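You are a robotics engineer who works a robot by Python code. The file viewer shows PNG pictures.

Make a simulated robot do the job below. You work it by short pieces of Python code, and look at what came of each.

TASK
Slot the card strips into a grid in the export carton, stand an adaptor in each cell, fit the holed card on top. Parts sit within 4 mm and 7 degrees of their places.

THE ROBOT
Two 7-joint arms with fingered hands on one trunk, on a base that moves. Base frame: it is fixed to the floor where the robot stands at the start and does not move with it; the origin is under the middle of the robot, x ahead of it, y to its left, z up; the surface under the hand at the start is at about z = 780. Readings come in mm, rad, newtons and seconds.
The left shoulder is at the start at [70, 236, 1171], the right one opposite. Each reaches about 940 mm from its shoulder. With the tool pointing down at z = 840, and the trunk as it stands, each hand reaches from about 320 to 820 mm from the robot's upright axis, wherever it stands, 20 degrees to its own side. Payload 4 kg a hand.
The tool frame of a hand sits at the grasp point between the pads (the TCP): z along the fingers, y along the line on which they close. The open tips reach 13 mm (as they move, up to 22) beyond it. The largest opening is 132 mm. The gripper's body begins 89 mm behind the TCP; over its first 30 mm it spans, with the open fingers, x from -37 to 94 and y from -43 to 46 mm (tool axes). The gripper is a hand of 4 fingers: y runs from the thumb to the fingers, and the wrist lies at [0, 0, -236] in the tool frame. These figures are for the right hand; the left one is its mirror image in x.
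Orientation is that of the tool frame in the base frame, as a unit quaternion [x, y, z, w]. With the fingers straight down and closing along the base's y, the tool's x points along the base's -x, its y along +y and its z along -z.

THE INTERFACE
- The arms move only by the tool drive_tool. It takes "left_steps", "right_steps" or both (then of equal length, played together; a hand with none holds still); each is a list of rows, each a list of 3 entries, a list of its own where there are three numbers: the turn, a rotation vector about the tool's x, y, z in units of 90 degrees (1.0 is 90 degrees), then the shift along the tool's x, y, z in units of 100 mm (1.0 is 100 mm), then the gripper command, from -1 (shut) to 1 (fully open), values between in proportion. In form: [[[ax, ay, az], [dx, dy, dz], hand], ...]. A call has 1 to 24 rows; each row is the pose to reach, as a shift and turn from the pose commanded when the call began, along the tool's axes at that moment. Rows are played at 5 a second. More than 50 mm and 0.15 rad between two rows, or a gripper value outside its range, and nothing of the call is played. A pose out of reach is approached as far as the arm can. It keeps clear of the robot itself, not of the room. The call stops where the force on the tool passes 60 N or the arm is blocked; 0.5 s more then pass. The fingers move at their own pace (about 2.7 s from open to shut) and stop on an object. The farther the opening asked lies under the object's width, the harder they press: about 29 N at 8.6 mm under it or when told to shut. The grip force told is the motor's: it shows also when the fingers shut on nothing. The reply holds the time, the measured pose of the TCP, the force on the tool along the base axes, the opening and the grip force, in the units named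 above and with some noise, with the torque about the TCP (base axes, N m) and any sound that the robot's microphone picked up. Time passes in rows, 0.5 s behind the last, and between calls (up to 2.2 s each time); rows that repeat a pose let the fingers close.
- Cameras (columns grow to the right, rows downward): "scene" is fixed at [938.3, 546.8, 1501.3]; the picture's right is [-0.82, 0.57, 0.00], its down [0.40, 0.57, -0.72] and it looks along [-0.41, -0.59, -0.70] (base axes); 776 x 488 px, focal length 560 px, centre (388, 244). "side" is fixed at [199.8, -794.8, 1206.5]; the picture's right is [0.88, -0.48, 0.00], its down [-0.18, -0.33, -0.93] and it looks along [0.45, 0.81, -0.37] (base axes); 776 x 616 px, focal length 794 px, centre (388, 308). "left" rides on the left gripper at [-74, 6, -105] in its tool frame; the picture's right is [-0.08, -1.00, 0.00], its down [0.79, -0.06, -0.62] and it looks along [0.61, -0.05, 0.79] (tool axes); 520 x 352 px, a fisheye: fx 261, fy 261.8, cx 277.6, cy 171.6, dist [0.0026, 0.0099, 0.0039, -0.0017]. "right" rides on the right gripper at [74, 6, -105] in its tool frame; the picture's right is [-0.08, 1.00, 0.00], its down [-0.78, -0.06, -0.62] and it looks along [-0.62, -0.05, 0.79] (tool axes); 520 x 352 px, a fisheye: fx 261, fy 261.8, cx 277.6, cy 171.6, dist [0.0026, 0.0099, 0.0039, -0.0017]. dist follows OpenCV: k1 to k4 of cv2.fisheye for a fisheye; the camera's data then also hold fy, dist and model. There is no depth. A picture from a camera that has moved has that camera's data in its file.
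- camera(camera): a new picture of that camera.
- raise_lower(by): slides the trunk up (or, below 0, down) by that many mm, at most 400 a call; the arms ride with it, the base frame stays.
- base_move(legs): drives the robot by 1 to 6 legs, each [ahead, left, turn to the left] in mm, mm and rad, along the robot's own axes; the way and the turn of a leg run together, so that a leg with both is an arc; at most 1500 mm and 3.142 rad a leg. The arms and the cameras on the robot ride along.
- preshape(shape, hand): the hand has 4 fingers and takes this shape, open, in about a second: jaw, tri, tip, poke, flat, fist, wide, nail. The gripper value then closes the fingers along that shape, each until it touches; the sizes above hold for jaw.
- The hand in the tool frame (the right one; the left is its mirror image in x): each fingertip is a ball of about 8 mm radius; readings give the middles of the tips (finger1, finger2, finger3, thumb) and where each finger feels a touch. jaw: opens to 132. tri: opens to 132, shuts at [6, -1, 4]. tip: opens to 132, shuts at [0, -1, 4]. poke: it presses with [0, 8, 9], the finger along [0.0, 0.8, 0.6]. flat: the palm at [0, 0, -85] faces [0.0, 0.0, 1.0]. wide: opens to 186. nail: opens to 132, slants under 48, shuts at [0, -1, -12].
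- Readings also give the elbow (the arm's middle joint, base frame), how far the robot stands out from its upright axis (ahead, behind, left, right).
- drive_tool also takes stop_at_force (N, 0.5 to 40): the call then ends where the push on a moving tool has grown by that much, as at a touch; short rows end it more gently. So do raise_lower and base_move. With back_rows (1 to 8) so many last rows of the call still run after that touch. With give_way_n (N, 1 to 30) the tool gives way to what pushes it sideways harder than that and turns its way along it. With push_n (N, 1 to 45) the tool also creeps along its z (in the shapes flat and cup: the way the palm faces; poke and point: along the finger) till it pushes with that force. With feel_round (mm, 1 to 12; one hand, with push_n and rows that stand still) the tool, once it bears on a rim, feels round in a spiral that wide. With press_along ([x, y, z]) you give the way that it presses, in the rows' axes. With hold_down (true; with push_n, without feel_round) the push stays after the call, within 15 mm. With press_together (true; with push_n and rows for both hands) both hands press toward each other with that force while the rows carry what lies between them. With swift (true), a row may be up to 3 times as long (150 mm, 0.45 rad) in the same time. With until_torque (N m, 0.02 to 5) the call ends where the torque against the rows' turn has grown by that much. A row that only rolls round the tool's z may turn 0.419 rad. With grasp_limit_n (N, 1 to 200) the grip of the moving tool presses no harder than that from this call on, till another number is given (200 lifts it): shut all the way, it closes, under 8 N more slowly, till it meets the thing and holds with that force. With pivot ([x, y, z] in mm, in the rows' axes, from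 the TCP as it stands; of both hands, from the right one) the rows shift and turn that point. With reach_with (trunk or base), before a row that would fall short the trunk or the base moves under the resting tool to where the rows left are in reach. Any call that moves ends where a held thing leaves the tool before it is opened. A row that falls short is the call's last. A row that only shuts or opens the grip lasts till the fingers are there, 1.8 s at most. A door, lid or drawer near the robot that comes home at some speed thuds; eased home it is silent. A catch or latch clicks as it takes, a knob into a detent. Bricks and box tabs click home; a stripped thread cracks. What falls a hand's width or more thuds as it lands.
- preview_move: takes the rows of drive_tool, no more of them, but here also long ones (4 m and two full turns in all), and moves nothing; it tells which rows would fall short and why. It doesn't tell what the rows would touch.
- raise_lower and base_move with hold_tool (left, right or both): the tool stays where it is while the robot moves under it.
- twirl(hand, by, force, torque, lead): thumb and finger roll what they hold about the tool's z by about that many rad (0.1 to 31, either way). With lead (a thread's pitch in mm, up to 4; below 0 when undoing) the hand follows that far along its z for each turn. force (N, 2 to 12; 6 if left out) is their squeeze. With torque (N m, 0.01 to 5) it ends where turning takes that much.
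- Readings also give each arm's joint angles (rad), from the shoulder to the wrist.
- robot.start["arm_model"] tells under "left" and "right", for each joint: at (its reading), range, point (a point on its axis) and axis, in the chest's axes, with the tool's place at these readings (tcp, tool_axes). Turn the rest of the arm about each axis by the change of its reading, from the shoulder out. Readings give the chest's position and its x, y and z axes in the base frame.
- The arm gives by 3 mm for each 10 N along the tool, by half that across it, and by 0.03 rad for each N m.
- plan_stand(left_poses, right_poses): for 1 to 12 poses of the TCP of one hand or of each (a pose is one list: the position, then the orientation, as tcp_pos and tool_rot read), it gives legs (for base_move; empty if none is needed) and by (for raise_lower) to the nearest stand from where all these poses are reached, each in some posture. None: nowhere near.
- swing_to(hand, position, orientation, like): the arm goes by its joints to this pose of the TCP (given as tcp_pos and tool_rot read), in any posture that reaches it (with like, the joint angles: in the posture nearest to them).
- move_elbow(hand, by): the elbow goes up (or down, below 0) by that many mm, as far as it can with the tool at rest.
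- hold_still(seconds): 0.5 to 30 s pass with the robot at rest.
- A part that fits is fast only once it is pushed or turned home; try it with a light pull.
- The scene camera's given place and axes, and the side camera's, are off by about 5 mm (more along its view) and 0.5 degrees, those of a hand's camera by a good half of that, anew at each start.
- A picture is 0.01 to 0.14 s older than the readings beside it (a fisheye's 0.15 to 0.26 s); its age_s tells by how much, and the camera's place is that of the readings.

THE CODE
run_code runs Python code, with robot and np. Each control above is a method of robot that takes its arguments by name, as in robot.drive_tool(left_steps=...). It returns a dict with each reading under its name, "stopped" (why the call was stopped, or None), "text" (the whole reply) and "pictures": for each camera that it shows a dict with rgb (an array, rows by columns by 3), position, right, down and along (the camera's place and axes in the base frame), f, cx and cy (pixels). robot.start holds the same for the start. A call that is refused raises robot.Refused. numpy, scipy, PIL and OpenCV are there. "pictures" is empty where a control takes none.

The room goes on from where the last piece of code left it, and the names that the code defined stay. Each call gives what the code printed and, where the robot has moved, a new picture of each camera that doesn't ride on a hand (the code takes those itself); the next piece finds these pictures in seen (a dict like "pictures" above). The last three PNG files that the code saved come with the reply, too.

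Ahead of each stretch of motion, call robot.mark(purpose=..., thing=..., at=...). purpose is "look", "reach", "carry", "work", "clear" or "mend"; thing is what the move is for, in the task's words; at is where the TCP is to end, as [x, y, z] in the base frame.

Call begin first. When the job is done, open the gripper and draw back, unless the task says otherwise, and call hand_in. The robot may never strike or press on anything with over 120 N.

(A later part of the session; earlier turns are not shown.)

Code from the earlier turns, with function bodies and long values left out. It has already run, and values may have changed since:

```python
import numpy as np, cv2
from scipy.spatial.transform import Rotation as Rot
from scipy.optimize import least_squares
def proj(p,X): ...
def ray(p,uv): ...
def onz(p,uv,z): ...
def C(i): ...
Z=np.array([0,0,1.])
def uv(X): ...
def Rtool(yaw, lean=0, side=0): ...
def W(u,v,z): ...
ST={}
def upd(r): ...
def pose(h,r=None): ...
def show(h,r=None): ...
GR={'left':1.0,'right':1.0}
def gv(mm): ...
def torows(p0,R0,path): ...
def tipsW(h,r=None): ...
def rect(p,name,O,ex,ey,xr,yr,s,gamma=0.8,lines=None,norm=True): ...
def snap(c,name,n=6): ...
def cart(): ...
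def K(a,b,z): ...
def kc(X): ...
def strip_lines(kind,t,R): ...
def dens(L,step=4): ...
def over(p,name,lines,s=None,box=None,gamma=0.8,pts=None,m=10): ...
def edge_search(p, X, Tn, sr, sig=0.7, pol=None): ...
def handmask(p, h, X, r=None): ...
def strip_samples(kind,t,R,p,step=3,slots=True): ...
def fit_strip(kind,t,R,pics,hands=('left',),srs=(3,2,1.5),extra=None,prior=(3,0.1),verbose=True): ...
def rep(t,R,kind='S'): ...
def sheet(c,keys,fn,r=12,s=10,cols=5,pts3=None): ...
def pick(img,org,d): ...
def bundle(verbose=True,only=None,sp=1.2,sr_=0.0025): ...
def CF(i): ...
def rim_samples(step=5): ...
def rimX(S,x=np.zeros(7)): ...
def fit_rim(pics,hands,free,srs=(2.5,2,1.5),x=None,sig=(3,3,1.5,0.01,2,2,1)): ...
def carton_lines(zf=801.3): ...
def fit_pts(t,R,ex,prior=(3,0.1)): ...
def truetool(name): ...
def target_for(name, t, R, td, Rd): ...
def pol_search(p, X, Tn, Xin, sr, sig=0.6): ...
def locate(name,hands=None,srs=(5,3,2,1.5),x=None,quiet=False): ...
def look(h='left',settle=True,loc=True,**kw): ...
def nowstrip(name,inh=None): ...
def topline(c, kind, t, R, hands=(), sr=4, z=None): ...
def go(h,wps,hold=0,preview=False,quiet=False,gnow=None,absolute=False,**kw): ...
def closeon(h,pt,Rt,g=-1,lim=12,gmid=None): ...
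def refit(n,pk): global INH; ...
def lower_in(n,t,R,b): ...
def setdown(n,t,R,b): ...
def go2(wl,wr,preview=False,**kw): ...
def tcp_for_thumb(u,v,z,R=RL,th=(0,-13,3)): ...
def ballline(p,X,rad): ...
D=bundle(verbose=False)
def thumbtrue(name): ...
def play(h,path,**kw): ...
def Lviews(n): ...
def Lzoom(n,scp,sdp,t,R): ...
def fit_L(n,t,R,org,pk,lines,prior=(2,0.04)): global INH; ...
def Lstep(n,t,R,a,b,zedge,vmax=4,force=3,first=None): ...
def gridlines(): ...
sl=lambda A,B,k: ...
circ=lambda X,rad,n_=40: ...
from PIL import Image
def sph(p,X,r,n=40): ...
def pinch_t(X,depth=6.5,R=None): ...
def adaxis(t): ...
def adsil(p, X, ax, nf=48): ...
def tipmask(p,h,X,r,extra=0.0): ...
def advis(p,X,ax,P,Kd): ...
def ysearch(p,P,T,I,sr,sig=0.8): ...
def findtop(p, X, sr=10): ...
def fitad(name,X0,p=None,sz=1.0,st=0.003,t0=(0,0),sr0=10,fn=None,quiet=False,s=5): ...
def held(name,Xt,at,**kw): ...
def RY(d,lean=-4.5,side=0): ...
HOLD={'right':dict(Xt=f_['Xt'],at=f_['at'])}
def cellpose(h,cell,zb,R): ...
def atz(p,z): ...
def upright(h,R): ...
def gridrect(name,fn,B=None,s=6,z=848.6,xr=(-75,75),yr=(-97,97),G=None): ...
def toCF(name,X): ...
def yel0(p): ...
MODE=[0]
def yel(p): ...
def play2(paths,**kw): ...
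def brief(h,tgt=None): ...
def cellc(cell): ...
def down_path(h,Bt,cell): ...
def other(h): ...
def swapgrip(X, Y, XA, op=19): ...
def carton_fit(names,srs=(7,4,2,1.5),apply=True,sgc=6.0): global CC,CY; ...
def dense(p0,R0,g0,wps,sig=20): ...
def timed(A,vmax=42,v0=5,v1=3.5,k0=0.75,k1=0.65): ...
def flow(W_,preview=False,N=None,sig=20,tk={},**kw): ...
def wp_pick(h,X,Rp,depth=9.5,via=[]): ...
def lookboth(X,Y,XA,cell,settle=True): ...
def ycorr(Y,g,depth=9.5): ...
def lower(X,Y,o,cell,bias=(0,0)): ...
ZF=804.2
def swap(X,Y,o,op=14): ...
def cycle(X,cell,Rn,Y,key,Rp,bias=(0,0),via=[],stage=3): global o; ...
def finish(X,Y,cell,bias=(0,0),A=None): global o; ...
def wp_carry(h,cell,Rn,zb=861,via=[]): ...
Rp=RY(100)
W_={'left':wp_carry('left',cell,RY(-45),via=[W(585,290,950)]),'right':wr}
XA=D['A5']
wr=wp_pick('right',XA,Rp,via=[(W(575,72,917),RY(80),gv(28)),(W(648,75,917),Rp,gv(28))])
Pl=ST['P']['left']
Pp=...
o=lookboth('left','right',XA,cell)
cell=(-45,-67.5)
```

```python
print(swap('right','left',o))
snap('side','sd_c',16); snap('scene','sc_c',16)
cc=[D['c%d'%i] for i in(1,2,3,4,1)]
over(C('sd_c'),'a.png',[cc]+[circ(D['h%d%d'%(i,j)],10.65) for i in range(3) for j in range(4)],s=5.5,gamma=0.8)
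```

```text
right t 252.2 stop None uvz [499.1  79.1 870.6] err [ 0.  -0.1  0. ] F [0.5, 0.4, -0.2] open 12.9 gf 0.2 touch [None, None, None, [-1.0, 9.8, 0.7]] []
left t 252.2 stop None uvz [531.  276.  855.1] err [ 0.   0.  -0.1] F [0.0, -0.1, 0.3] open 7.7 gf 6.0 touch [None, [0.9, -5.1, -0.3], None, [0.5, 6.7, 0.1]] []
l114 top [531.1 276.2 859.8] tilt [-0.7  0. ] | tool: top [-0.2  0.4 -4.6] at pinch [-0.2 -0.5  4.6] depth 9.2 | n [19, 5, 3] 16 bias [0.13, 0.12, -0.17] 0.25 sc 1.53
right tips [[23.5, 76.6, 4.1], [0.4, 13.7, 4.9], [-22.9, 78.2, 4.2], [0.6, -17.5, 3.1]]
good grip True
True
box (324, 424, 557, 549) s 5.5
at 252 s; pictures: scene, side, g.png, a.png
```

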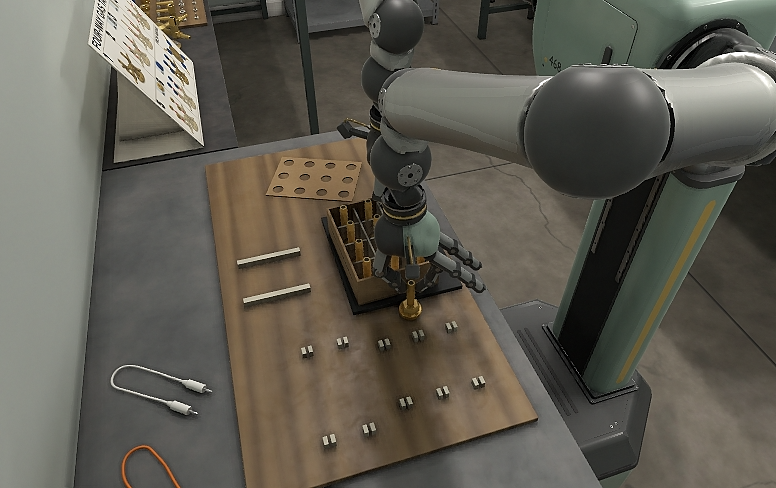

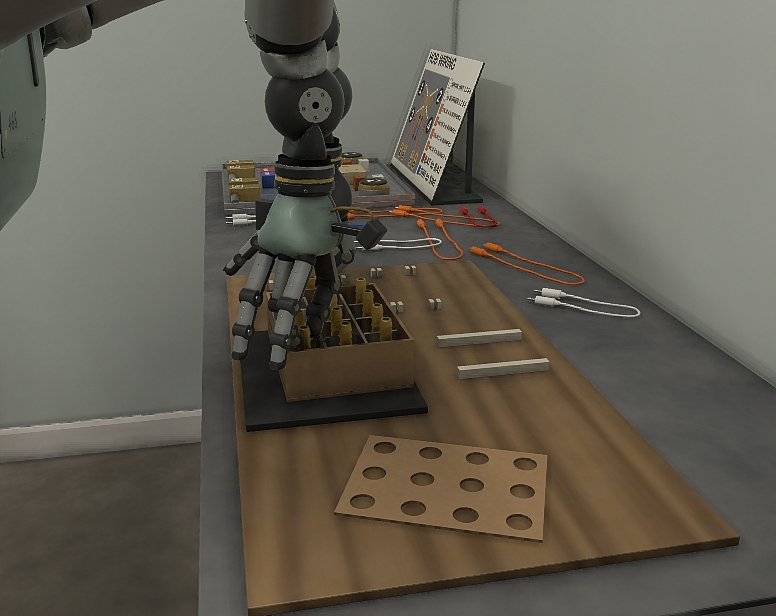

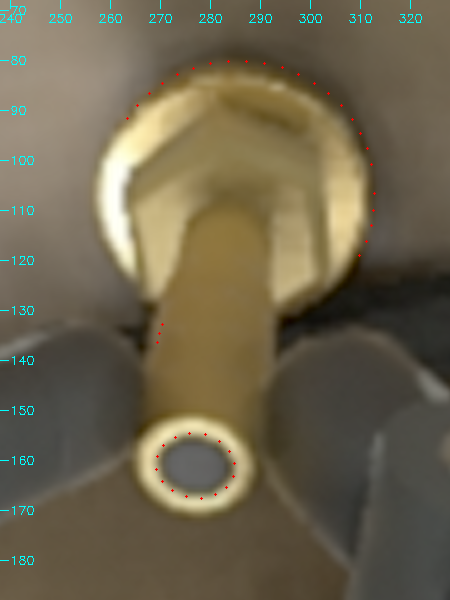

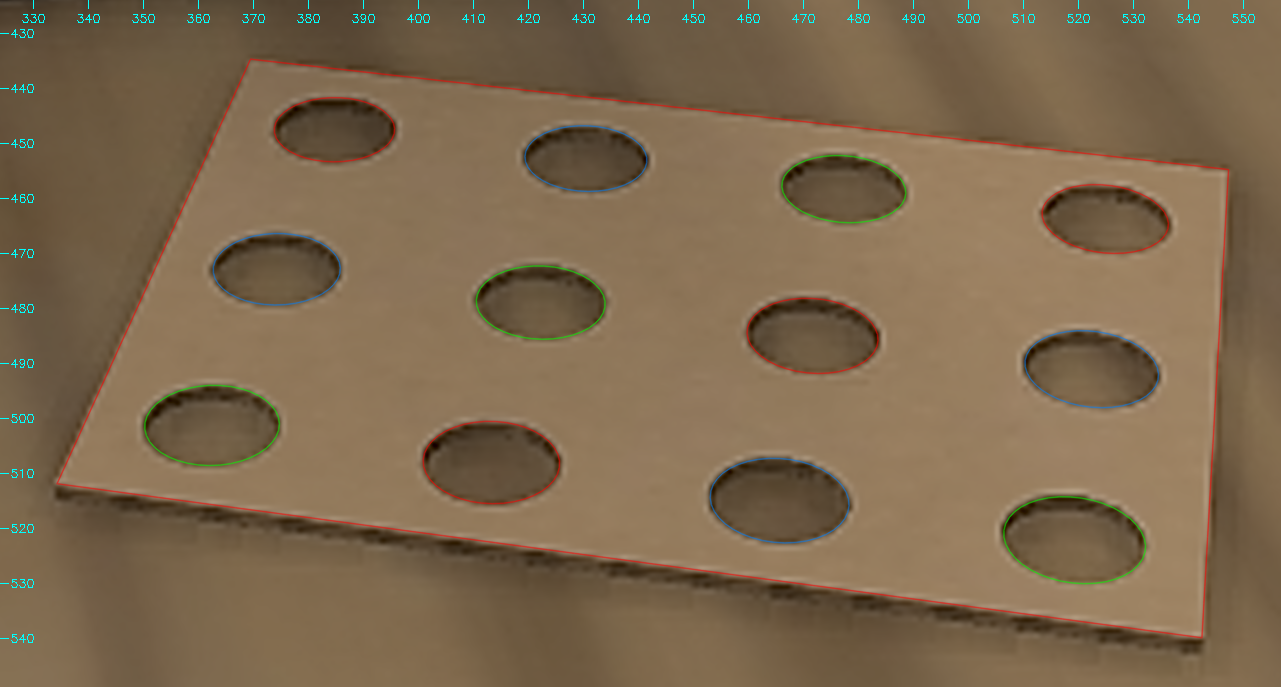

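```python
Hs=np.array([[D['h%d%d'%(i,j)] for j in range(4)] for i in range(3)])
eL=(Hs[:,0]-Hs[:,3]).mean(0); eL[2]=0; eL/=np.linalg.norm(eL); eS=np.cross(Z,eL); CDc=Hs.mean((0,1)); web=CDc+45*eL
RN=Rtool(np.degrees(np.arctan2(eL[1],eL[0])),0); print(uv(web),uv(eL),uv(RN[:,0]))
cell=(-45,22.5); p,R=pose('right'); hov=atz(web,865)
wr=[(p+14*Z,R,gv(22)),(atz(p,920),R,gv(28)),(atz(p+(hov-p)*0.45,915),sl(R,RN,0.45),gv(60)),(hov,RN,1)]
W_={'left':wp_carry('left',cell,RY(-52)),'right':wr}
ok=flow(W_,preview=True); print([int(np.linalg.norm((a[0]-b[0])[:2])) for a,b in zip(ST['P']['left'],ST['P']['right'])])
for h in W_: print(h,[uv(x[0]).round(0).astype(int).tolist() for x in ST['P'][h]])
if ok:
    robot.mark(purpose='carry',thing='adaptor',at=W_['left'][-1][0].round(1).tolist())
    flow(W_); upd(robot.preshape(shape='nail',hand='right')); GR['right']=1
    o=lookboth('left',None,None,cell,settle=False); show('right'); n=look('right',settle=False,loc=False)
    over(C(n),'b.png',[cc]+[circ(D['h%d%d'%(i,j)],10.65) for i in range(3) for j in range(4)],box=(60,0,440,260),s=3,gamma=0.8)
```

```text
[ 645.83 -132.6   793.53] [ 0.91 -0.41  0.  ] [0.41 0.91 0.  ]
rows 19 hands apart >= 200 right hand would fall short: row 16, 17, 18, 19 (row 16: joint 3, 7 at its end (1 is at the shoulder); short by 9.0 mm and 0.052 rad; another posture of the arm reaches the last pose; with reach_with the robot looks for a place from which the rows are in reach)
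left fingertips at the last pose, as now bent (base frame): [[507.0, 114.0, 944.0], [519.0, 26.0, 922.0], [465.0, 95.0, 943.0], [529.0, 2.0, 921.0]]
right fingertips at the last pose, as now bent (base frame): [[650.0, -352.0, 860.0], [588.0, -328.0, 859.0], [620.0, -387.0, 860.0], [565.0, -307.0, 861.0]]
[199, 199, 206, 220, 234, 249, 259, 261, 264, 268, 272, 278, 285, 296, 310, 324, 331, 335, 337]
left [[531, 276, 859], [531, 276, 864], [531, 276, 872], [531, 276, 885], [531, 276, 904], [531, 276, 928], [529, 270, 950], [524, 256, 957], [520, 242, 957], [515, 227, 957], [510, 213, 957], [505, 198, 957], [501, 185, 956], [498, 176, 951], [496, 171, 943], [496, 170, 936], [496, 170, 931], [496, 170, 928], [496, 170, 925]]
right [[499, 79, 878], [499, 79, 893], [504, 72, 918], [515, 57, 919], [525, 41, 918], [536, 26, 917], [546, 11, 916], [557, -4, 916], [567, -19, 913], [577, -34, 907], [588, -49, 901], [598, -64, 894], [609, -79, 888], [619, -94, 881], [630, -109, 875], [638, -121, 870], [642, -128, 867], [645, -131, 866], [646, -133, 865]]
at 252 s; pictures: scene, side
```

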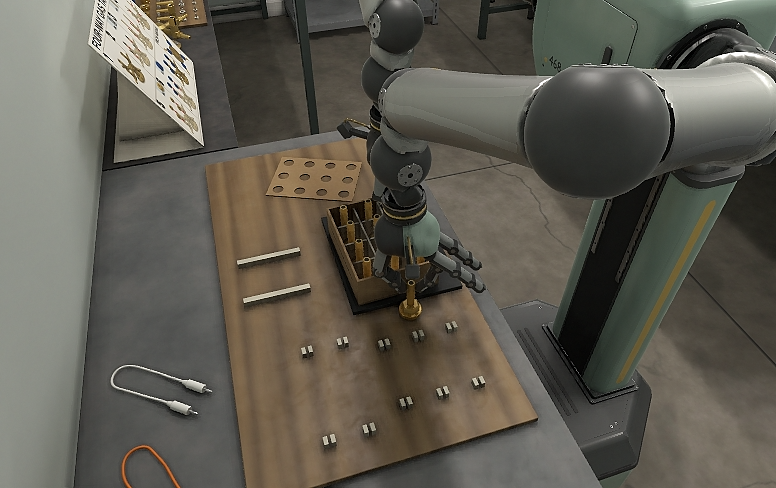

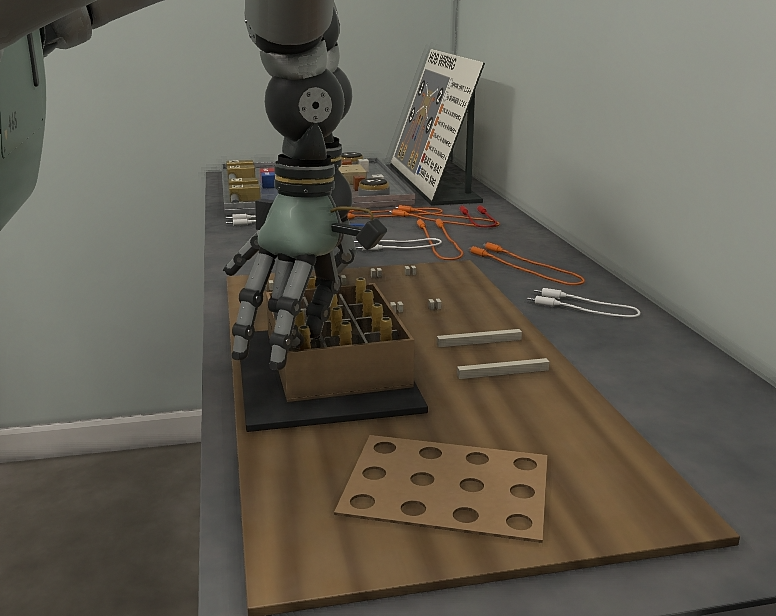

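```python
web=CDc-45*eL; RN=Rtool(np.degrees(np.arctan2(-eL[1],-eL[0])),0); hov=atz(web,862); print(uv(web))
wr=[(p+14*Z,R,gv(22)),(atz(p,920),R,gv(28)),(atz(p+(hov-p)*0.55,912),sl(R,RN,0.5),gv(60)),(hov,RN,1)]
W_={'left':wp_carry('left',cell,RY(-52)),'right':wr}
ok=flow(W_,preview=True); P=ST['P']
Rf=RY(90,-12)
ext=[(hov,RN,0),(atz(web,790),RN,0),(atz(web,900),RN,0),(K(0,-100,900),sl(RN,Rf,0.5),0),(K(0,-45,900),Rf,0),(K(0,-45,870),Rf,0)]
print(robot.preview_move(right_steps=torows(*pose('right'),ext),left_steps=torows(*pose('left'),[(W(440,340,950),RY(0),0)]*6))['text'].split('fingertips')[0])
for h in W_: print(h,[uv(x[0]).round(0).astype(int).tolist() for x in P[h]])
if ok:
    robot.mark(purpose='carry',thing='adaptor',at=W_['left'][-1][0].round(1).tolist())
    flow(W_); upd(robot.preshape(shape='nail',hand='right')); GR['right']=1
    o=lookboth('left',None,None,cell,settle=False); show('right'); n=look('right',settle=False,loc=False)
    over(C(n),'b.png',[cc]+[circ(D['h%d%d'%(i,j)],10.65) for i in range(3) for j in range(4)],box=(60,0,440,260),s=3,gamma=0.8)
```

```text
[563.77 -95.65 793.53]
rows 15 hands apart >= 200 every row is in reach left fingertips at the last pose, as n
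every row is in reach
left 
left [[531, 276, 860], [531, 276, 868], [531, 276, 882], [531, 276, 905], [531, 275, 935], [526, 262, 956], [520, 243, 957], [514, 225, 957], [508, 207, 957], [502, 189, 957], [498, 177, 951], [496, 171, 942], [496, 170, 934], [496, 170, 929], [496, 170, 925]]
right [[499, 79, 878], [499, 79, 892], [502, 71, 917], [509, 51, 918], [517, 32, 916], [524, 13, 914], [531, -7, 913], [537, -24, 907], [543, -40, 897], [549, -56, 887], [555, -72, 877], [559, -84, 869], [562, -90, 865], [563, -94, 863], [564, -96, 862]]
left t 256.4 stop None uvz [496.2 169.2 926.3] err [ 0.1 -1.   1. ] F [0.1, 0.5, -1.9] open 7.6 gf 6.5 touch [None, [0.3, -6.3, -0.8], None, [0.2, 6.8, 0.1]] []
right t 256.4 stop None uvz [564.3 -97.3 862.2] err [ 0.4 -1.7  0.2] F [-0.1, -0.1, 0.8] open 125.2 gf 0.0 touch None []
carton shift [ 0.05  0.23 -0.02] now [542.5 149.7   0. ] 2.22 n [157, 180] med 0.1 [[0.4, -0.4, 0.4], [-0.0, -0.0, -0.0]]
l115 top [496.2 168.7 930.9] tilt [ 0.7 -0.7] | tool: top [ 0.2  0.3 -4.7] at pinch [ 0.2 -0.4  4.6] depth 9.2 | n [20, 8, 3] 16 bias [0.04, 0.15, 0.8] 0.02 sc 1.41
flange [-45.7  21.3 862.3] cell [-45.4  22.6]
right t 257.4 stop None uvz [564.29 -97.4  862.2 ] y [-0.911, 0.413, 0.005] z [-0.006, 0.0, -1.0] F [-0.4, 0.5, -0.9] open 132.1 gf 0.1
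   tips [[23.4, 102.1, -12.2], [-0.1, 73.9, 5.3], [-23.4, 101.9, -12.5], [0.2, -74.8, 4.2]] q [2.018, 0.855, -2.135, 2.079, -1.244, 0.148, 0.028]
box (60, 0, 440, 260) s 3
at 257 s; pictures: scene, side, a.png, b.png
```

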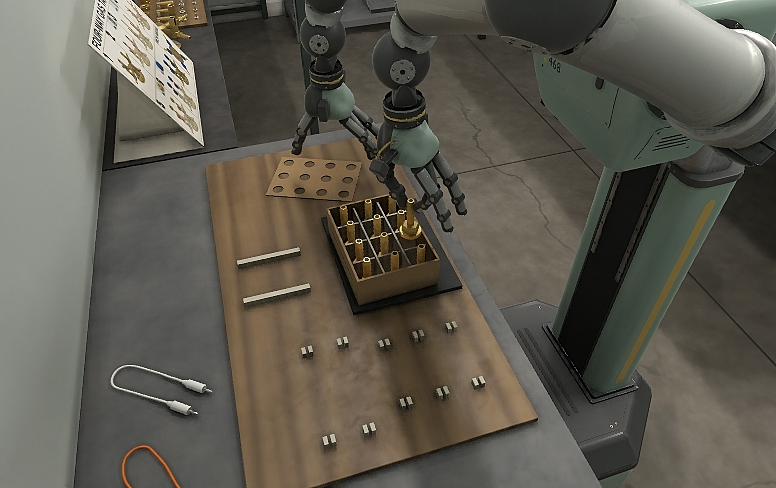

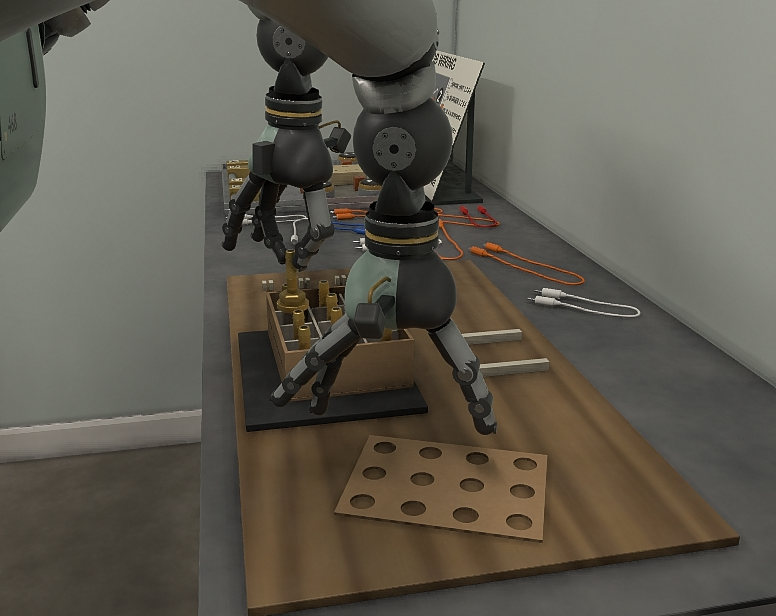

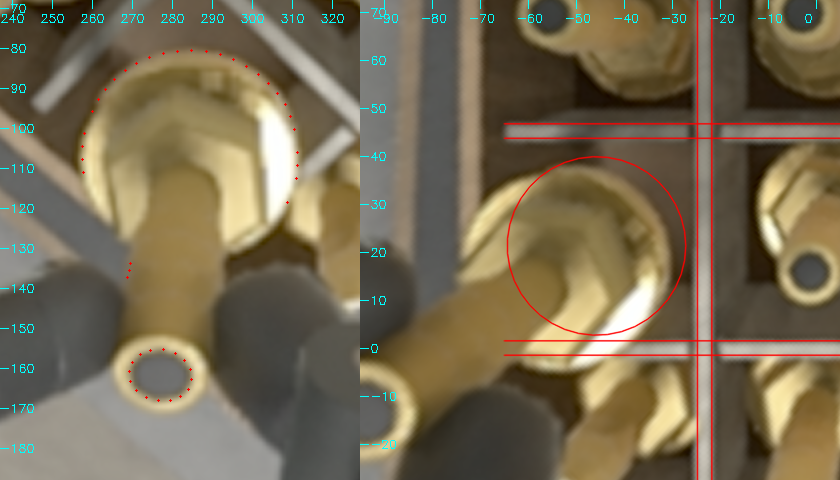

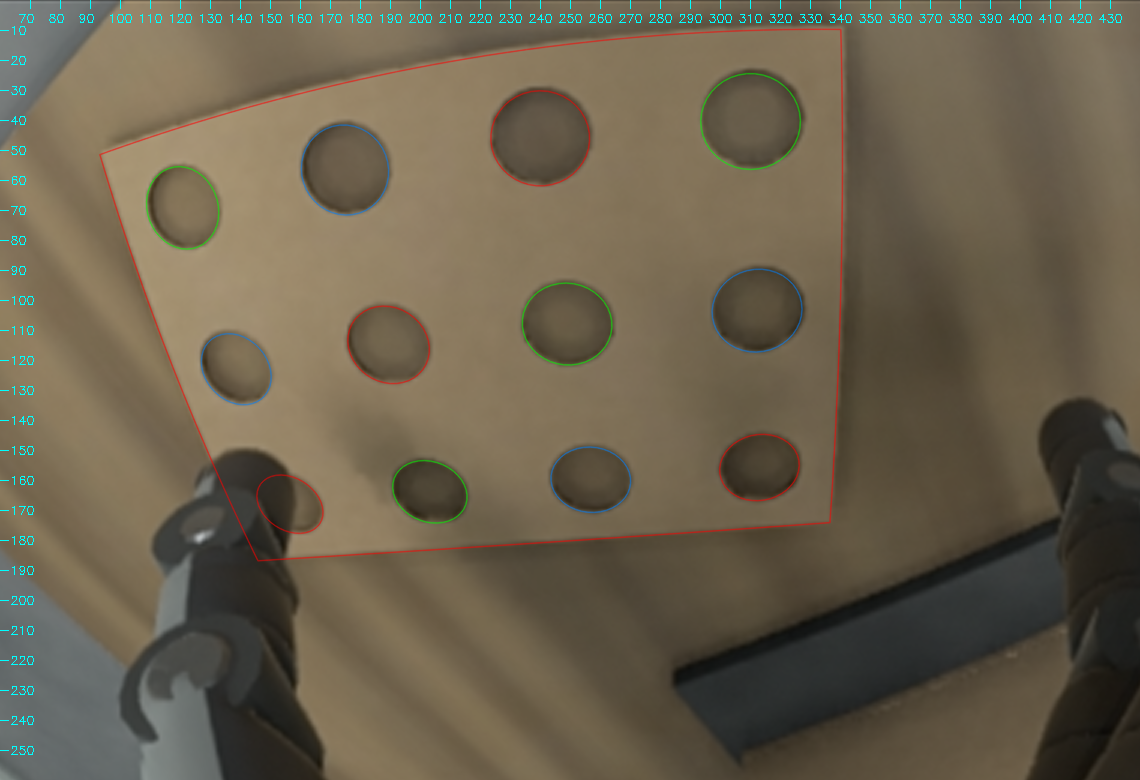

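```python
pl_=down_path('left',o['B']-0.2*cart()[0],cell)
pr0,Rr0=pose('right'); tg=atz(web,816); Nn=12
pr_=[(pr0+(tg-pr0)*min(1,(k+1)/Nn),sl(Rr0,RN,min(1,(k+1)/Nn)),1+(gv(29)-1)*min(1,(k+1)/11)) for k in range(Nn)]
robot.mark(purpose='carry',thing='adaptor',at=pl_[-3][0].round(1).tolist())
z0=pose('left')[0][2]; play2({'left':pl_,'right':pr_},stop_at_force=3); print('went',z0-pose('left')[0][2],o['B'][2]-ZF)
nx=look('left',settle=False); MODE[0]=1; g=held(nx,HOLD['left']['Xt'],HOLD['left']['at'],fn='',st=0.01,sz=0.2,s=4,quiet=True); tp_=kc(toCF(nx,g['X'])); print('top',tp_)
if tp_[2]<876: swap('left',None,o)
show('right'); n=look('right',settle=False,loc=False); snap('side','sd_'+n,12); T=tipsW('right')
over(C(n),'b.png',[circ(D['h%d%d'%(i,j)],10.65) for i in range(3) for j in range(4)]+[sph(C(n),T[i],8 if i<3 else 9) for i in(1,3)],box=(170,70,400,220),s=5,gamma=0.7)
over(C('sd_'+n),'a.png',[sph(C('sd_'+n),T[i],8 if i<3 else 9) for i in range(4)],box=(260,390,460,500),s=6.5,gamma=0.6)
```

```text
left t 260.9 stop stopped in row 15 (left hand): the force on the tool changed by as much as was asked; the commanded pose now lies on the row's line, as far along as the tool got uvz [496.7 170.4 869. ] err [-0.   0.2  3.4] F [-0.2, -0.5, -1.0] open 7.6 gf 5.9 touch [None, [0.3, -5.9, 0.2], None, [0.1, 7.2, -1.0]] []
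right t 260.9 stop stopped in row 15 (left hand): the force on the tool changed by as much as was asked; the commanded pose now lies on the row's line, as far along as the tool got uvz [564.  -95.5 814.4] err [ 0.3  0.1 -1.6] F [-0.7, 0.2, 0.0] open 31.2 gf 0.1 touch None []
went 57.200000000000045 58.08114341473606
l117 offset [-0.55 -0.36 -0.59] [-0.08 -0.07 -0.16] n [49, 57, 27, 35] med 0.11
top [-45.77  22.04 873.07]
left t 262.4 stop None uvz [496.6 170.4 869.4] err [-0.1 -0.   0.4] F [-0.3, 0.1, 0.5] open 13.4 gf 0.1 touch None []
left tips [[-23.7, 97.1, -8.6], [-0.3, 16.3, 5.4], [23.1, 96.4, -8.4], [0.2, -16.9, 3.9]]
right t 262.4 stop None uvz [563.89 -95.43 814.5 ] y [-0.911, 0.411, -0.004] z [0.004, -0.002, -1.0] F [0.2, 0.5, 0.3] open 31.2 gf 0.0
   tips [[23.5, 100.6, -11.0], [0.0, 22.7, -10.9], [-22.4, 101.3, -11.1], [0.3, -23.4, -12.1]] q [1.908, 0.838, -2.161, 2.053, -1.173, 0.04, 0.017]
box (170, 70, 400, 220) s 5
box (260, 390, 460, 500) s 6.5
at 262 s; pictures: scene, side, b.png, a.png
```

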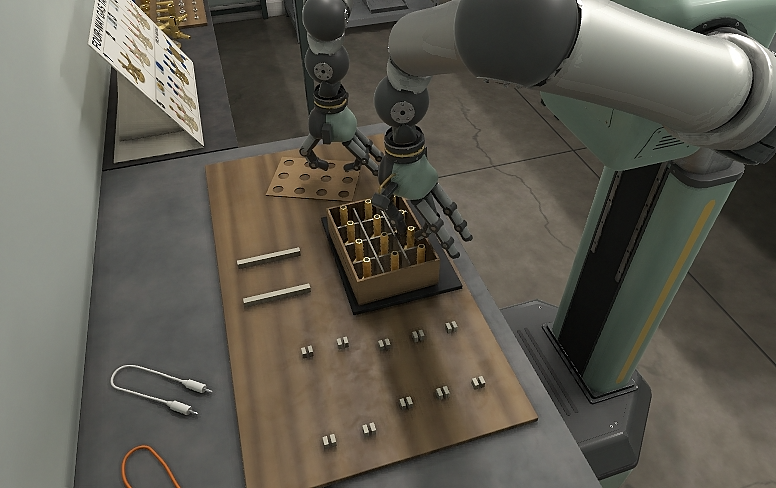

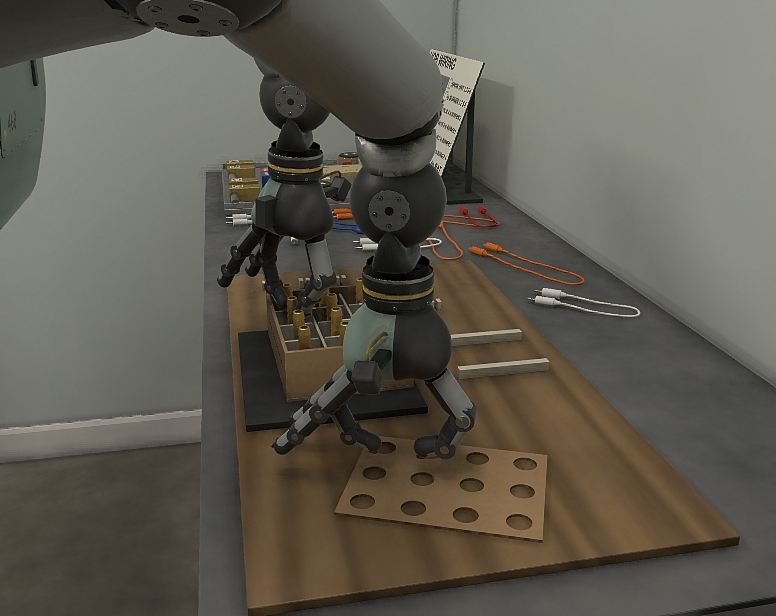

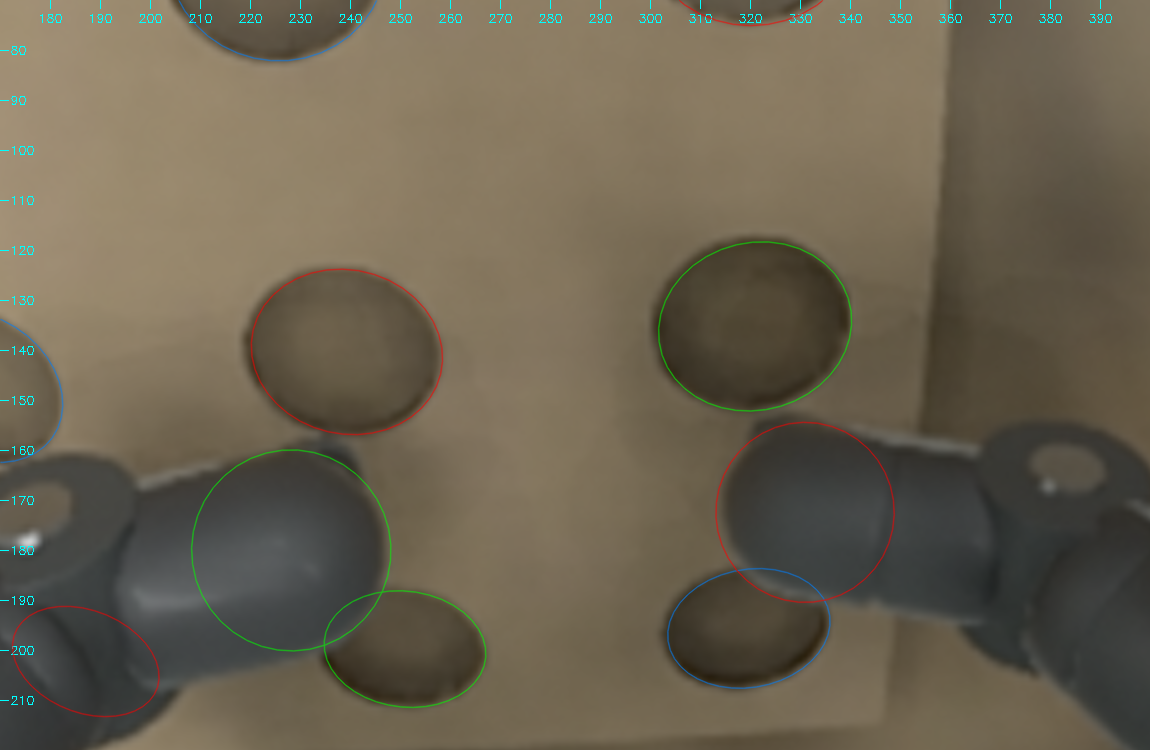

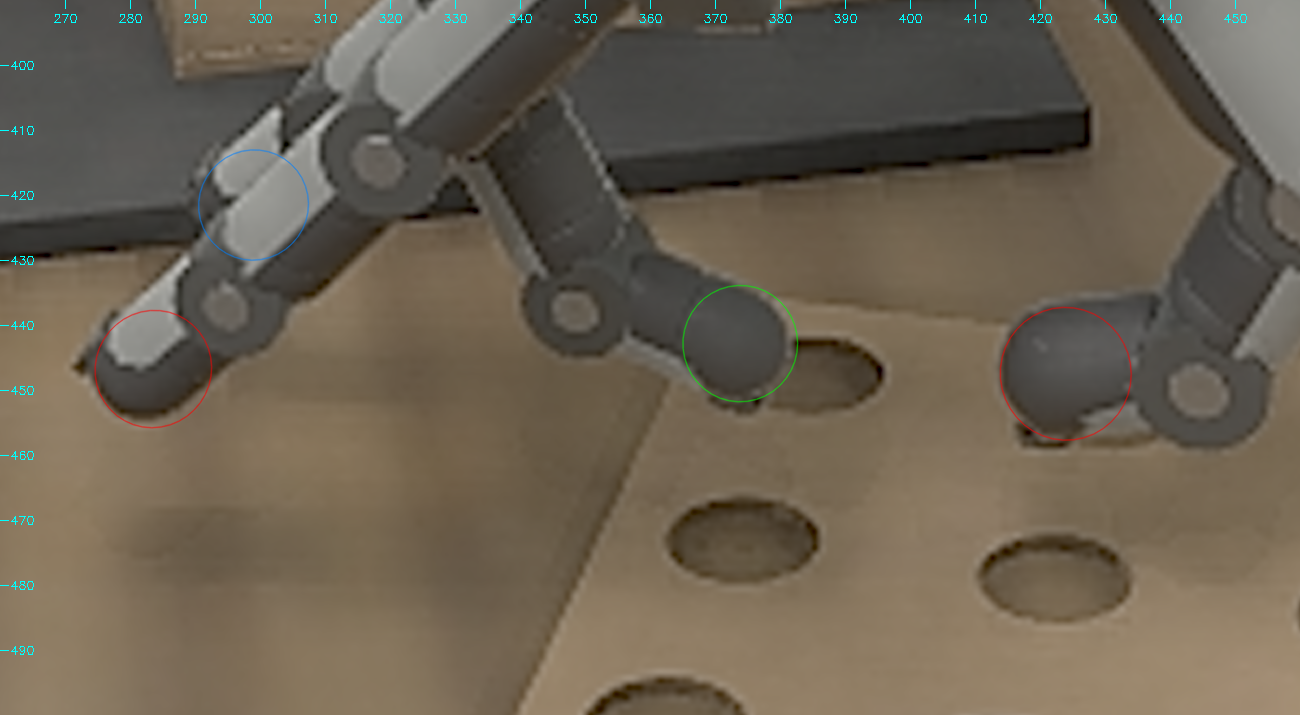

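```python
tp,R=pose('right'); nN=n
a=rect(C('sd_'+n),None,tp,R[:,1],-R[:,2],(-70,70),(-10,50),9,gamma=0.55)
b=rect(C(n),None,tp,R[:,1],-R[:,2],(-70,70),(-10,50),9,gamma=0.55)
Image.fromarray(np.vstack([a,b])).save('a.png')
print('view dirs in tool',R.T@ray(C('sd_'+n),proj(C('sd_'+n),tp)[0]),R.T@ray(C(n),proj(C(n),tp)[0]))
snap('scene','sc_'+n,16); print(R.T@ray(C('sc_'+n),proj(C('sc_'+n),tp)[0]))
print([k for k in robot.start if 'hand' in k or 'finger' in k or 'shape' in k])
```

```text
view dirs in tool [-0.83  0.17  0.53] [-0.58 -0.04  0.81]
[ 0.78 -0.19  0.6 ]
['left_shape', 'left_fingertips', 'right_shape', 'right_fingertips']
at 262 s; pictures: a.png
```

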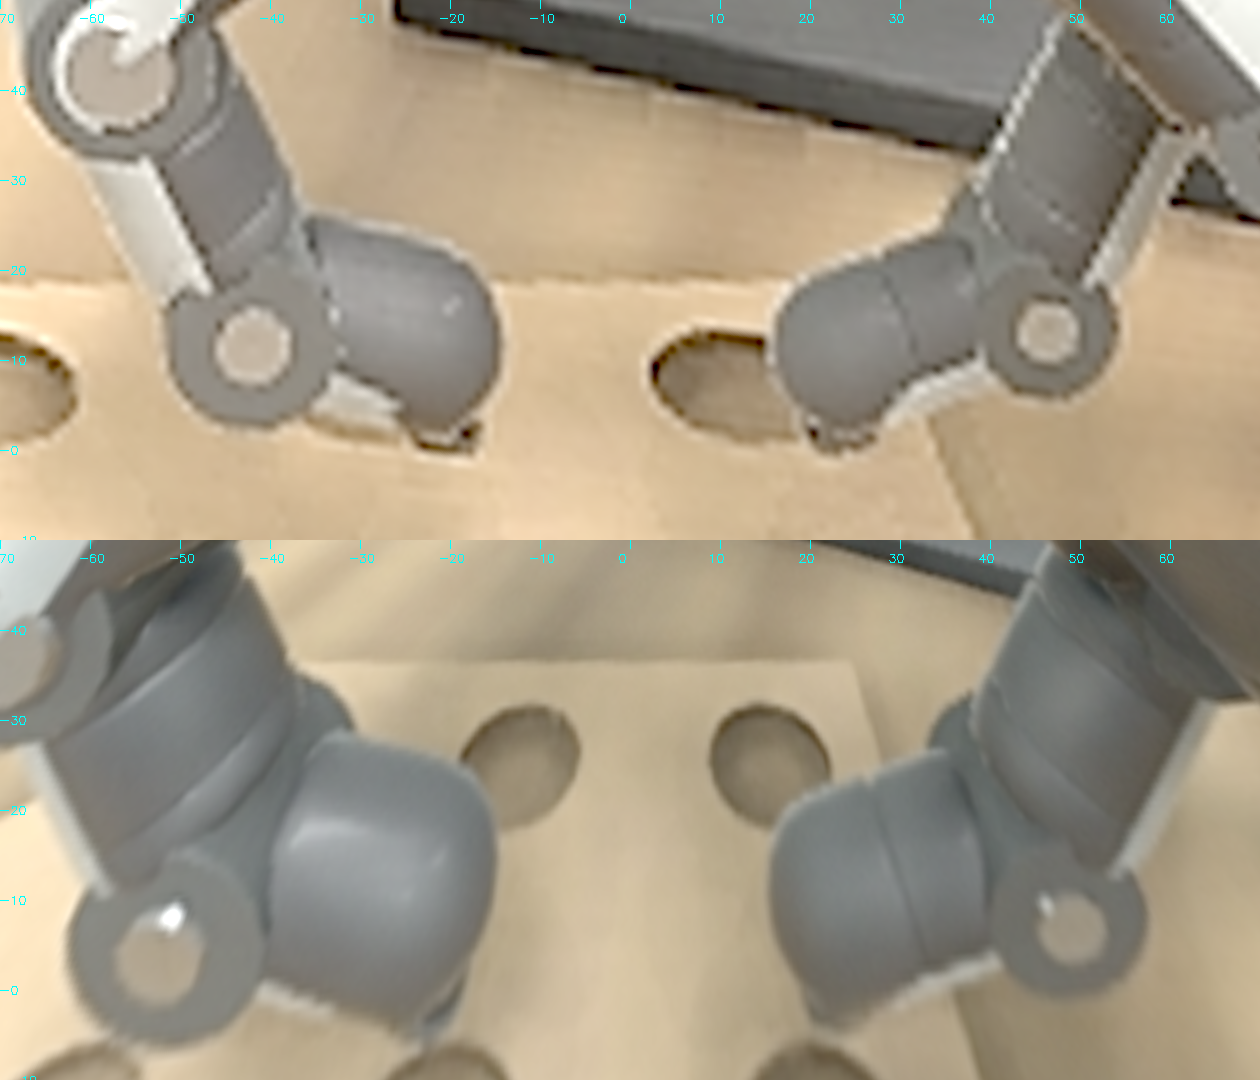

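```python
CARD=dict(L=87.25,S=65.0,r=10.65,th=2.6)
def cardpts(n_=20):
    P=[];T=[];I=[];Kd=[]
    for i in(-45,0,45):
        for j in(-67.5,-22.5,22.5,67.5):
            for th in np.arange(n_)*2*np.pi/n_:
                d=np.array([np.cos(th),np.sin(th),0]); P.append([i,j,0]+CARD['r']*d); T.append([-d[1],d[0],0]); I.append([i,j,0]+(CARD['r']+3)*d); Kd.append(0)
    for s in(1,-1):
        for t in np.arange(-84,85,4.): P.append([s*CARD['S'],t,0]);T.append([0,1,0]);I.append([s*(CARD['S']-3),t,0]);Kd.append(1)
        for t in np.arange(-62,63,4.): P.append([t,s*CARD['L'],0]);T.append([1,0,0]);I.append([t,s*(CARD['L']-3),0]);Kd.append(2)
    return [np.array(a,float) for a in(P,T,I,Kd)]
def cardlines(t,R,dz=0):
    L=[np.array([[a*CARD['S'],b*CARD['L'],dz] for a,b in((1,1),(1,-1),(-1,-1),(-1,1),(1,1))])]+[circ(np.array([i,j,dz]),CARD['r']) for i in(-45,0,45) for j in(-67.5,-22.5,22.5,67.5)]
    return [t+l@R.T for l in L]
def cardfit(cams,t,R,sg=(5,5,5,.1,.1,.05),srs=(5,3,2,1.5),kinds=(0,1,2),quiet=False):
    P,T,I,Kd=cardpts(); x=np.zeros(6); sg=np.array(sg,float); pose_=lambda y:(t+R@y[:3],R@Rot.from_rotvec(y[3:]).as_matrix())
    for sr in srs:
        tt,Rr=pose_(x); O=[]
        for p in cams:
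            q,nn,s=pol_search(p,tt+P@Rr.T,T@Rr.T,tt+I@Rr.T,sr); ok=(s>2.5)&np.isin(Kd,kinds); O.append((q,nn,ok))
        def f(y):
            tt,Rr=pose_(y); return np.concatenate([y/sg]+[((proj(p,tt+P[ok]@Rr.T)-q[ok])*nn[ok]).sum(1)/max(0.6,sr/4) for p,(q,nn,ok) in zip(cams,O)])
        sol=least_squares(f,x,loss='cauchy',x_scale=sg); x=sol.x
    tt,Rr=pose_(x)
    if not quiet:
        for p,(q,nn,ok) in zip(cams,O):
            e=((proj(p,tt+P@Rr.T)-q)*nn).sum(1); print('  n',[int((ok&(Kd==k)).sum()) for k in range(3)],'bias',[np.median(e[ok&(Kd==k)]).round(2) if (ok&(Kd==k)).any() else None for k in range(3)],'med',np.median(np.abs(e[ok])).round(2) if ok.any() else None)
    return tt,Rr
RC0=np.array([np.cross(eL,Z),eL,Z]).T   # card y points from the gripped end to the far end
tc,Rc_=cardfit([C(nN)],CDc,RC0,sg=(5,5,1,.005,.005,.05)); tp,R=pose('right'); wb=tc-45*Rc_[:,1]
print('web in tool',R.T@(wb-tp),uv(wb),np.degrees(Rot.from_matrix(RC0.T@Rc_).as_rotvec()))
tg=atz(wb-RN@np.array([0,-0.35,0]),794.0); pl,Rl=pose('left'); park=W(480,345,935)
W_={'left':[(pl+14*Z,Rl,gv(22)),(atz(pl,920),Rl,gv(30)),(park,RY(8),1)],'right':[(tg,RN,gv(25))]}
if flow(W_,preview=True):
    robot.mark(purpose='reach',thing='holed card',at=tg.round(1).tolist())
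    P=ST['P']; P['right']=[(a,b,gv(25)) for a,b,_ in P['right']]; play2(P)
    n=look('right',loc=False); show('right'); snap('side','sd_'+n,12); T=tipsW('right')
    tc,Rc_=cardfit([C(n)],tc,Rc_,sg=(5,5,1,.005,.005,.05)); tp,R=pose('right'); wb=tc-45*Rc_[:,1]; print('web in tool',R.T@(wb-tp),uv(wb))
    a=over(C(n),None,cardlines(tc,Rc_),box=(190,120,380,215),s=6,gamma=0.7)
    b=over(C('sd_'+n),None,cardlines(tc,Rc_),box=(335,430,465,500),s=1140/130,gamma=0.6)
    Image.fromarray(np.vstack([a[:,:1139],b[:,:1139]])).save('a.png')
```

```text
n [204, 73, 54] bias [np.float64(-0.39), np.float64(-0.1), np.float64(0.1)] med 0.29
web in tool [ 0.42 -0.24 21.06] [564.02 -95.95 793.44] [-0.02  0.08  0.12]
rows 13 hands apart >= 274 every row is in reach left fingertips at the last pose, as n
left t 266.3 stop None uvz [479.4 345.8 933.2] err [-0.6  0.8 -1.8] F [0.1, -0.1, 0.4] open 124.6 gf 0.0 touch None []
right t 266.3 stop None uvz [563.7 -95.6 793.1] err [ 0.   0.2 -0.9] F [-0.4, -0.5, 0.3] open 25.5 gf 0.1 touch None []
right t 266.8 stop None uvz [563.73 -95.59 793.2 ] y [-0.911, 0.411, -0.004] z [0.004, -0.002, -1.0] F [-0.2, -0.5, 0.3] open 25.5 gf 0.1
   tips [[23.2, 99.9, -10.1], [0.4, 21.1, -10.5], [-23.1, 99.4, -9.6], [-0.3, -21.9, -13.1]] q [1.859, 0.831, -2.175, 2.026, -1.14, 0.0, 0.0]
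  n [189, 74, 54] bias [np.float64(-0.4), np.float64(-0.1), np.float64(0.09)] med 0.21
web in tool [ 0.33 -0.15  0.8 ] [563.73 -95.95 792.4 ]
box (190, 120, 380, 215) s 6
box (335, 430, 465, 500) s 8.76923076923077
at 267 s; pictures: scene, side, a.png
```

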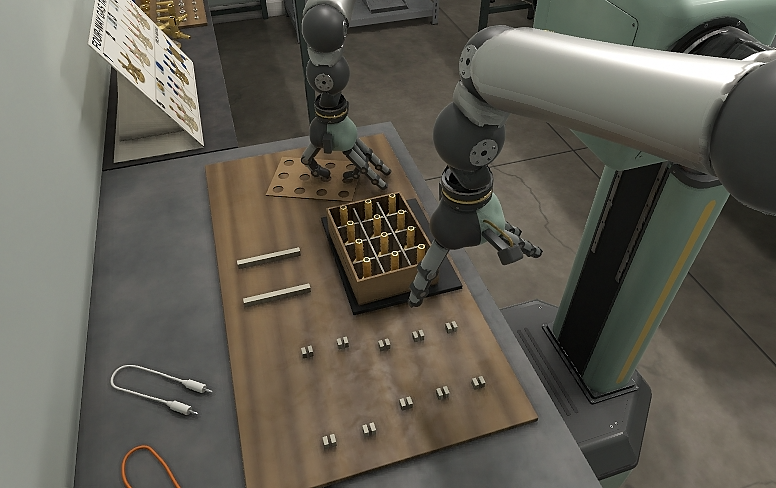

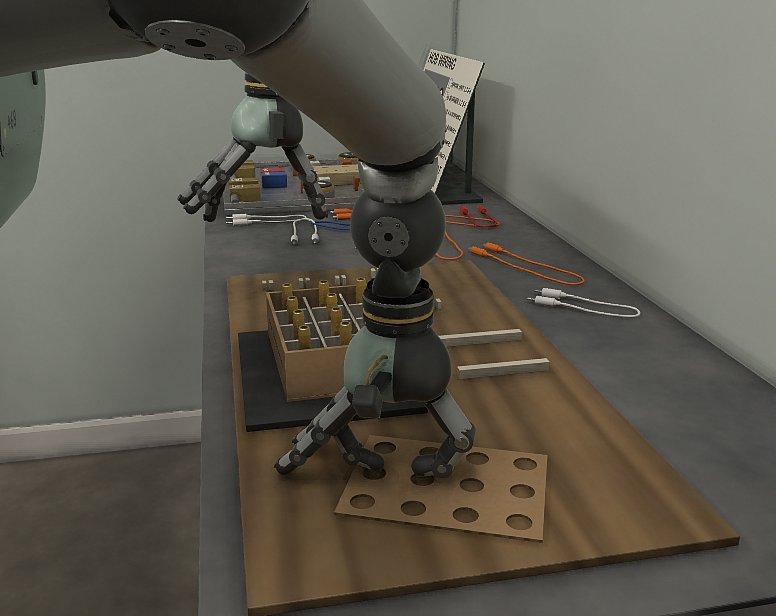

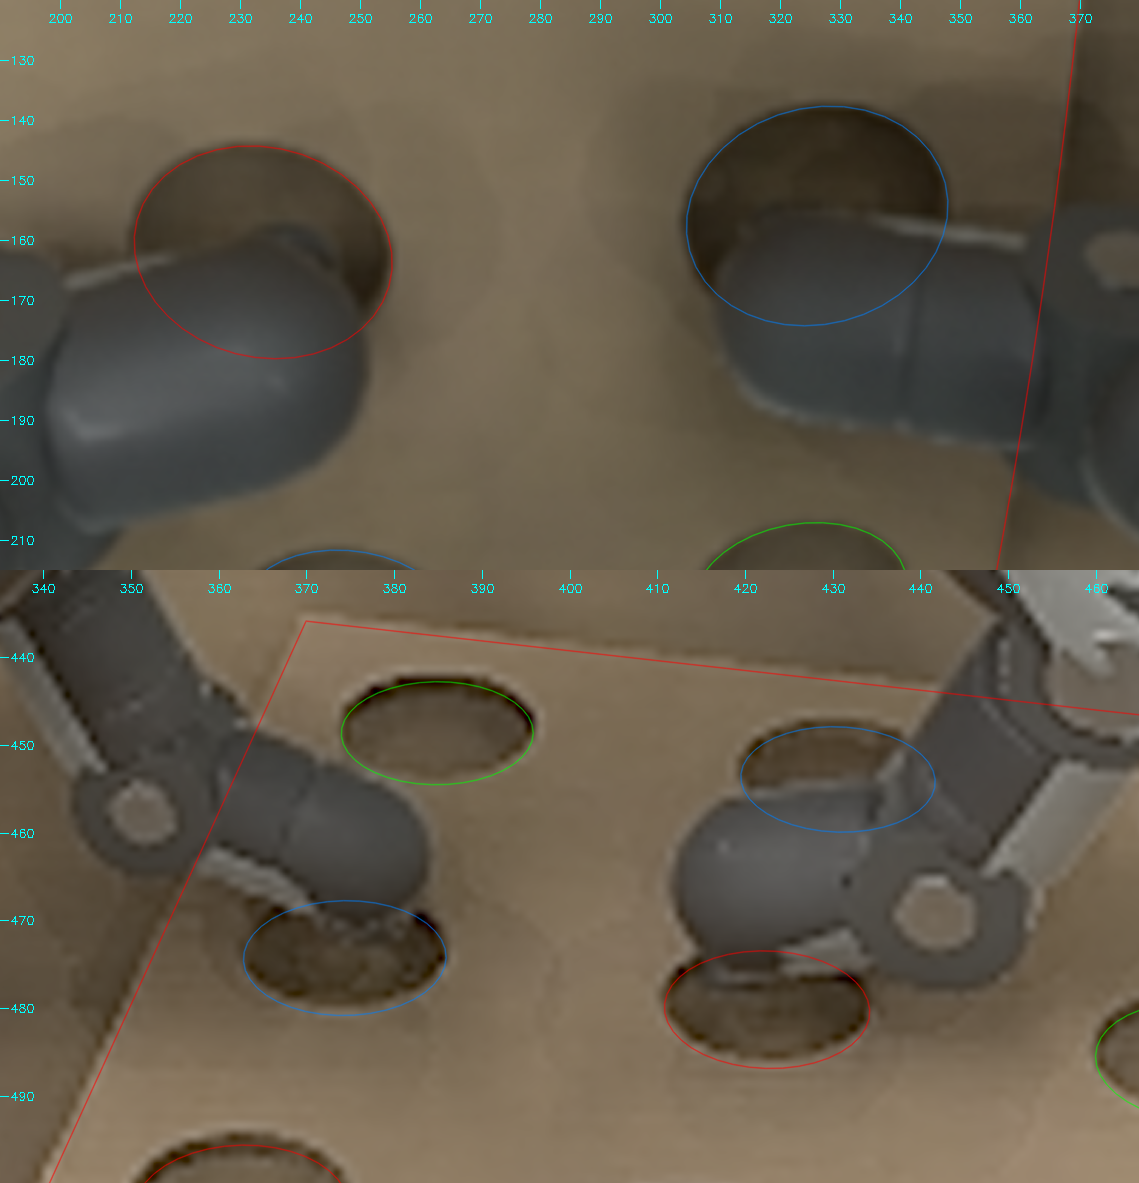

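```python
CARD['r']=10.8
snap('scene','sc_s',24); snap('side','sd_s',16); nl=look('left',settle=False,loc=False); carton_fit(['sc_s','sd_s',nl],sgc=1.0)
cu,cv=cart(); ims=[]
L=[list(zip(a+6*np.cos(np.linspace(0,6.3,24)),b+6*np.sin(np.linspace(0,6.3,24)))) for a in(-45,0,45) for b in(-67.5,-22.5,22.5,67.5)]
for nm in('sc_s',nl): ims.append(rect(CF(nm),None,K(0,0,873.0),cu,cv,(-70,70),(-92,92),4.6,0.7,L))
Image.fromarray(np.hstack(ims)).save('a.png')
ST_={}
for a in(-45,0,45):
    row=[]
    for b in(-67.5,-22.5,22.5,67.5):
        p=CF('sc_s'); q,sc=findtop(p,K(a,b,873.0),2.5); k=kc(onz(p,q,873.0)); ST_[(a,b)]=k[:2]; row.append((k[:2]-[a,b]).round(1).tolist())
    print(a,row)
```

```text
carton shift [-0.06  0.17  0.02] now [542.4 149.8   0. ] 2.25 n [274, 182, 287] med 0.1 [[0.0, -0.0, 0.0], [-0.0, 0.0, 0.0], [0.5, -1.4, 0.3]]
-45 [[-0.2, -0.7], [1.8, -7.6], [-0.8, 0.3], [-1.3, 1.1]]
0 [[-0.4, 0.1], [-2.2, -1.2], [1.2, -0.4], [-0.4, 1.3]]
45 [[0.2, 0.6], [0.4, -1.5], [2.1, -7.0], [0.9, -0.9]]
at 267 s; pictures: a.png
```

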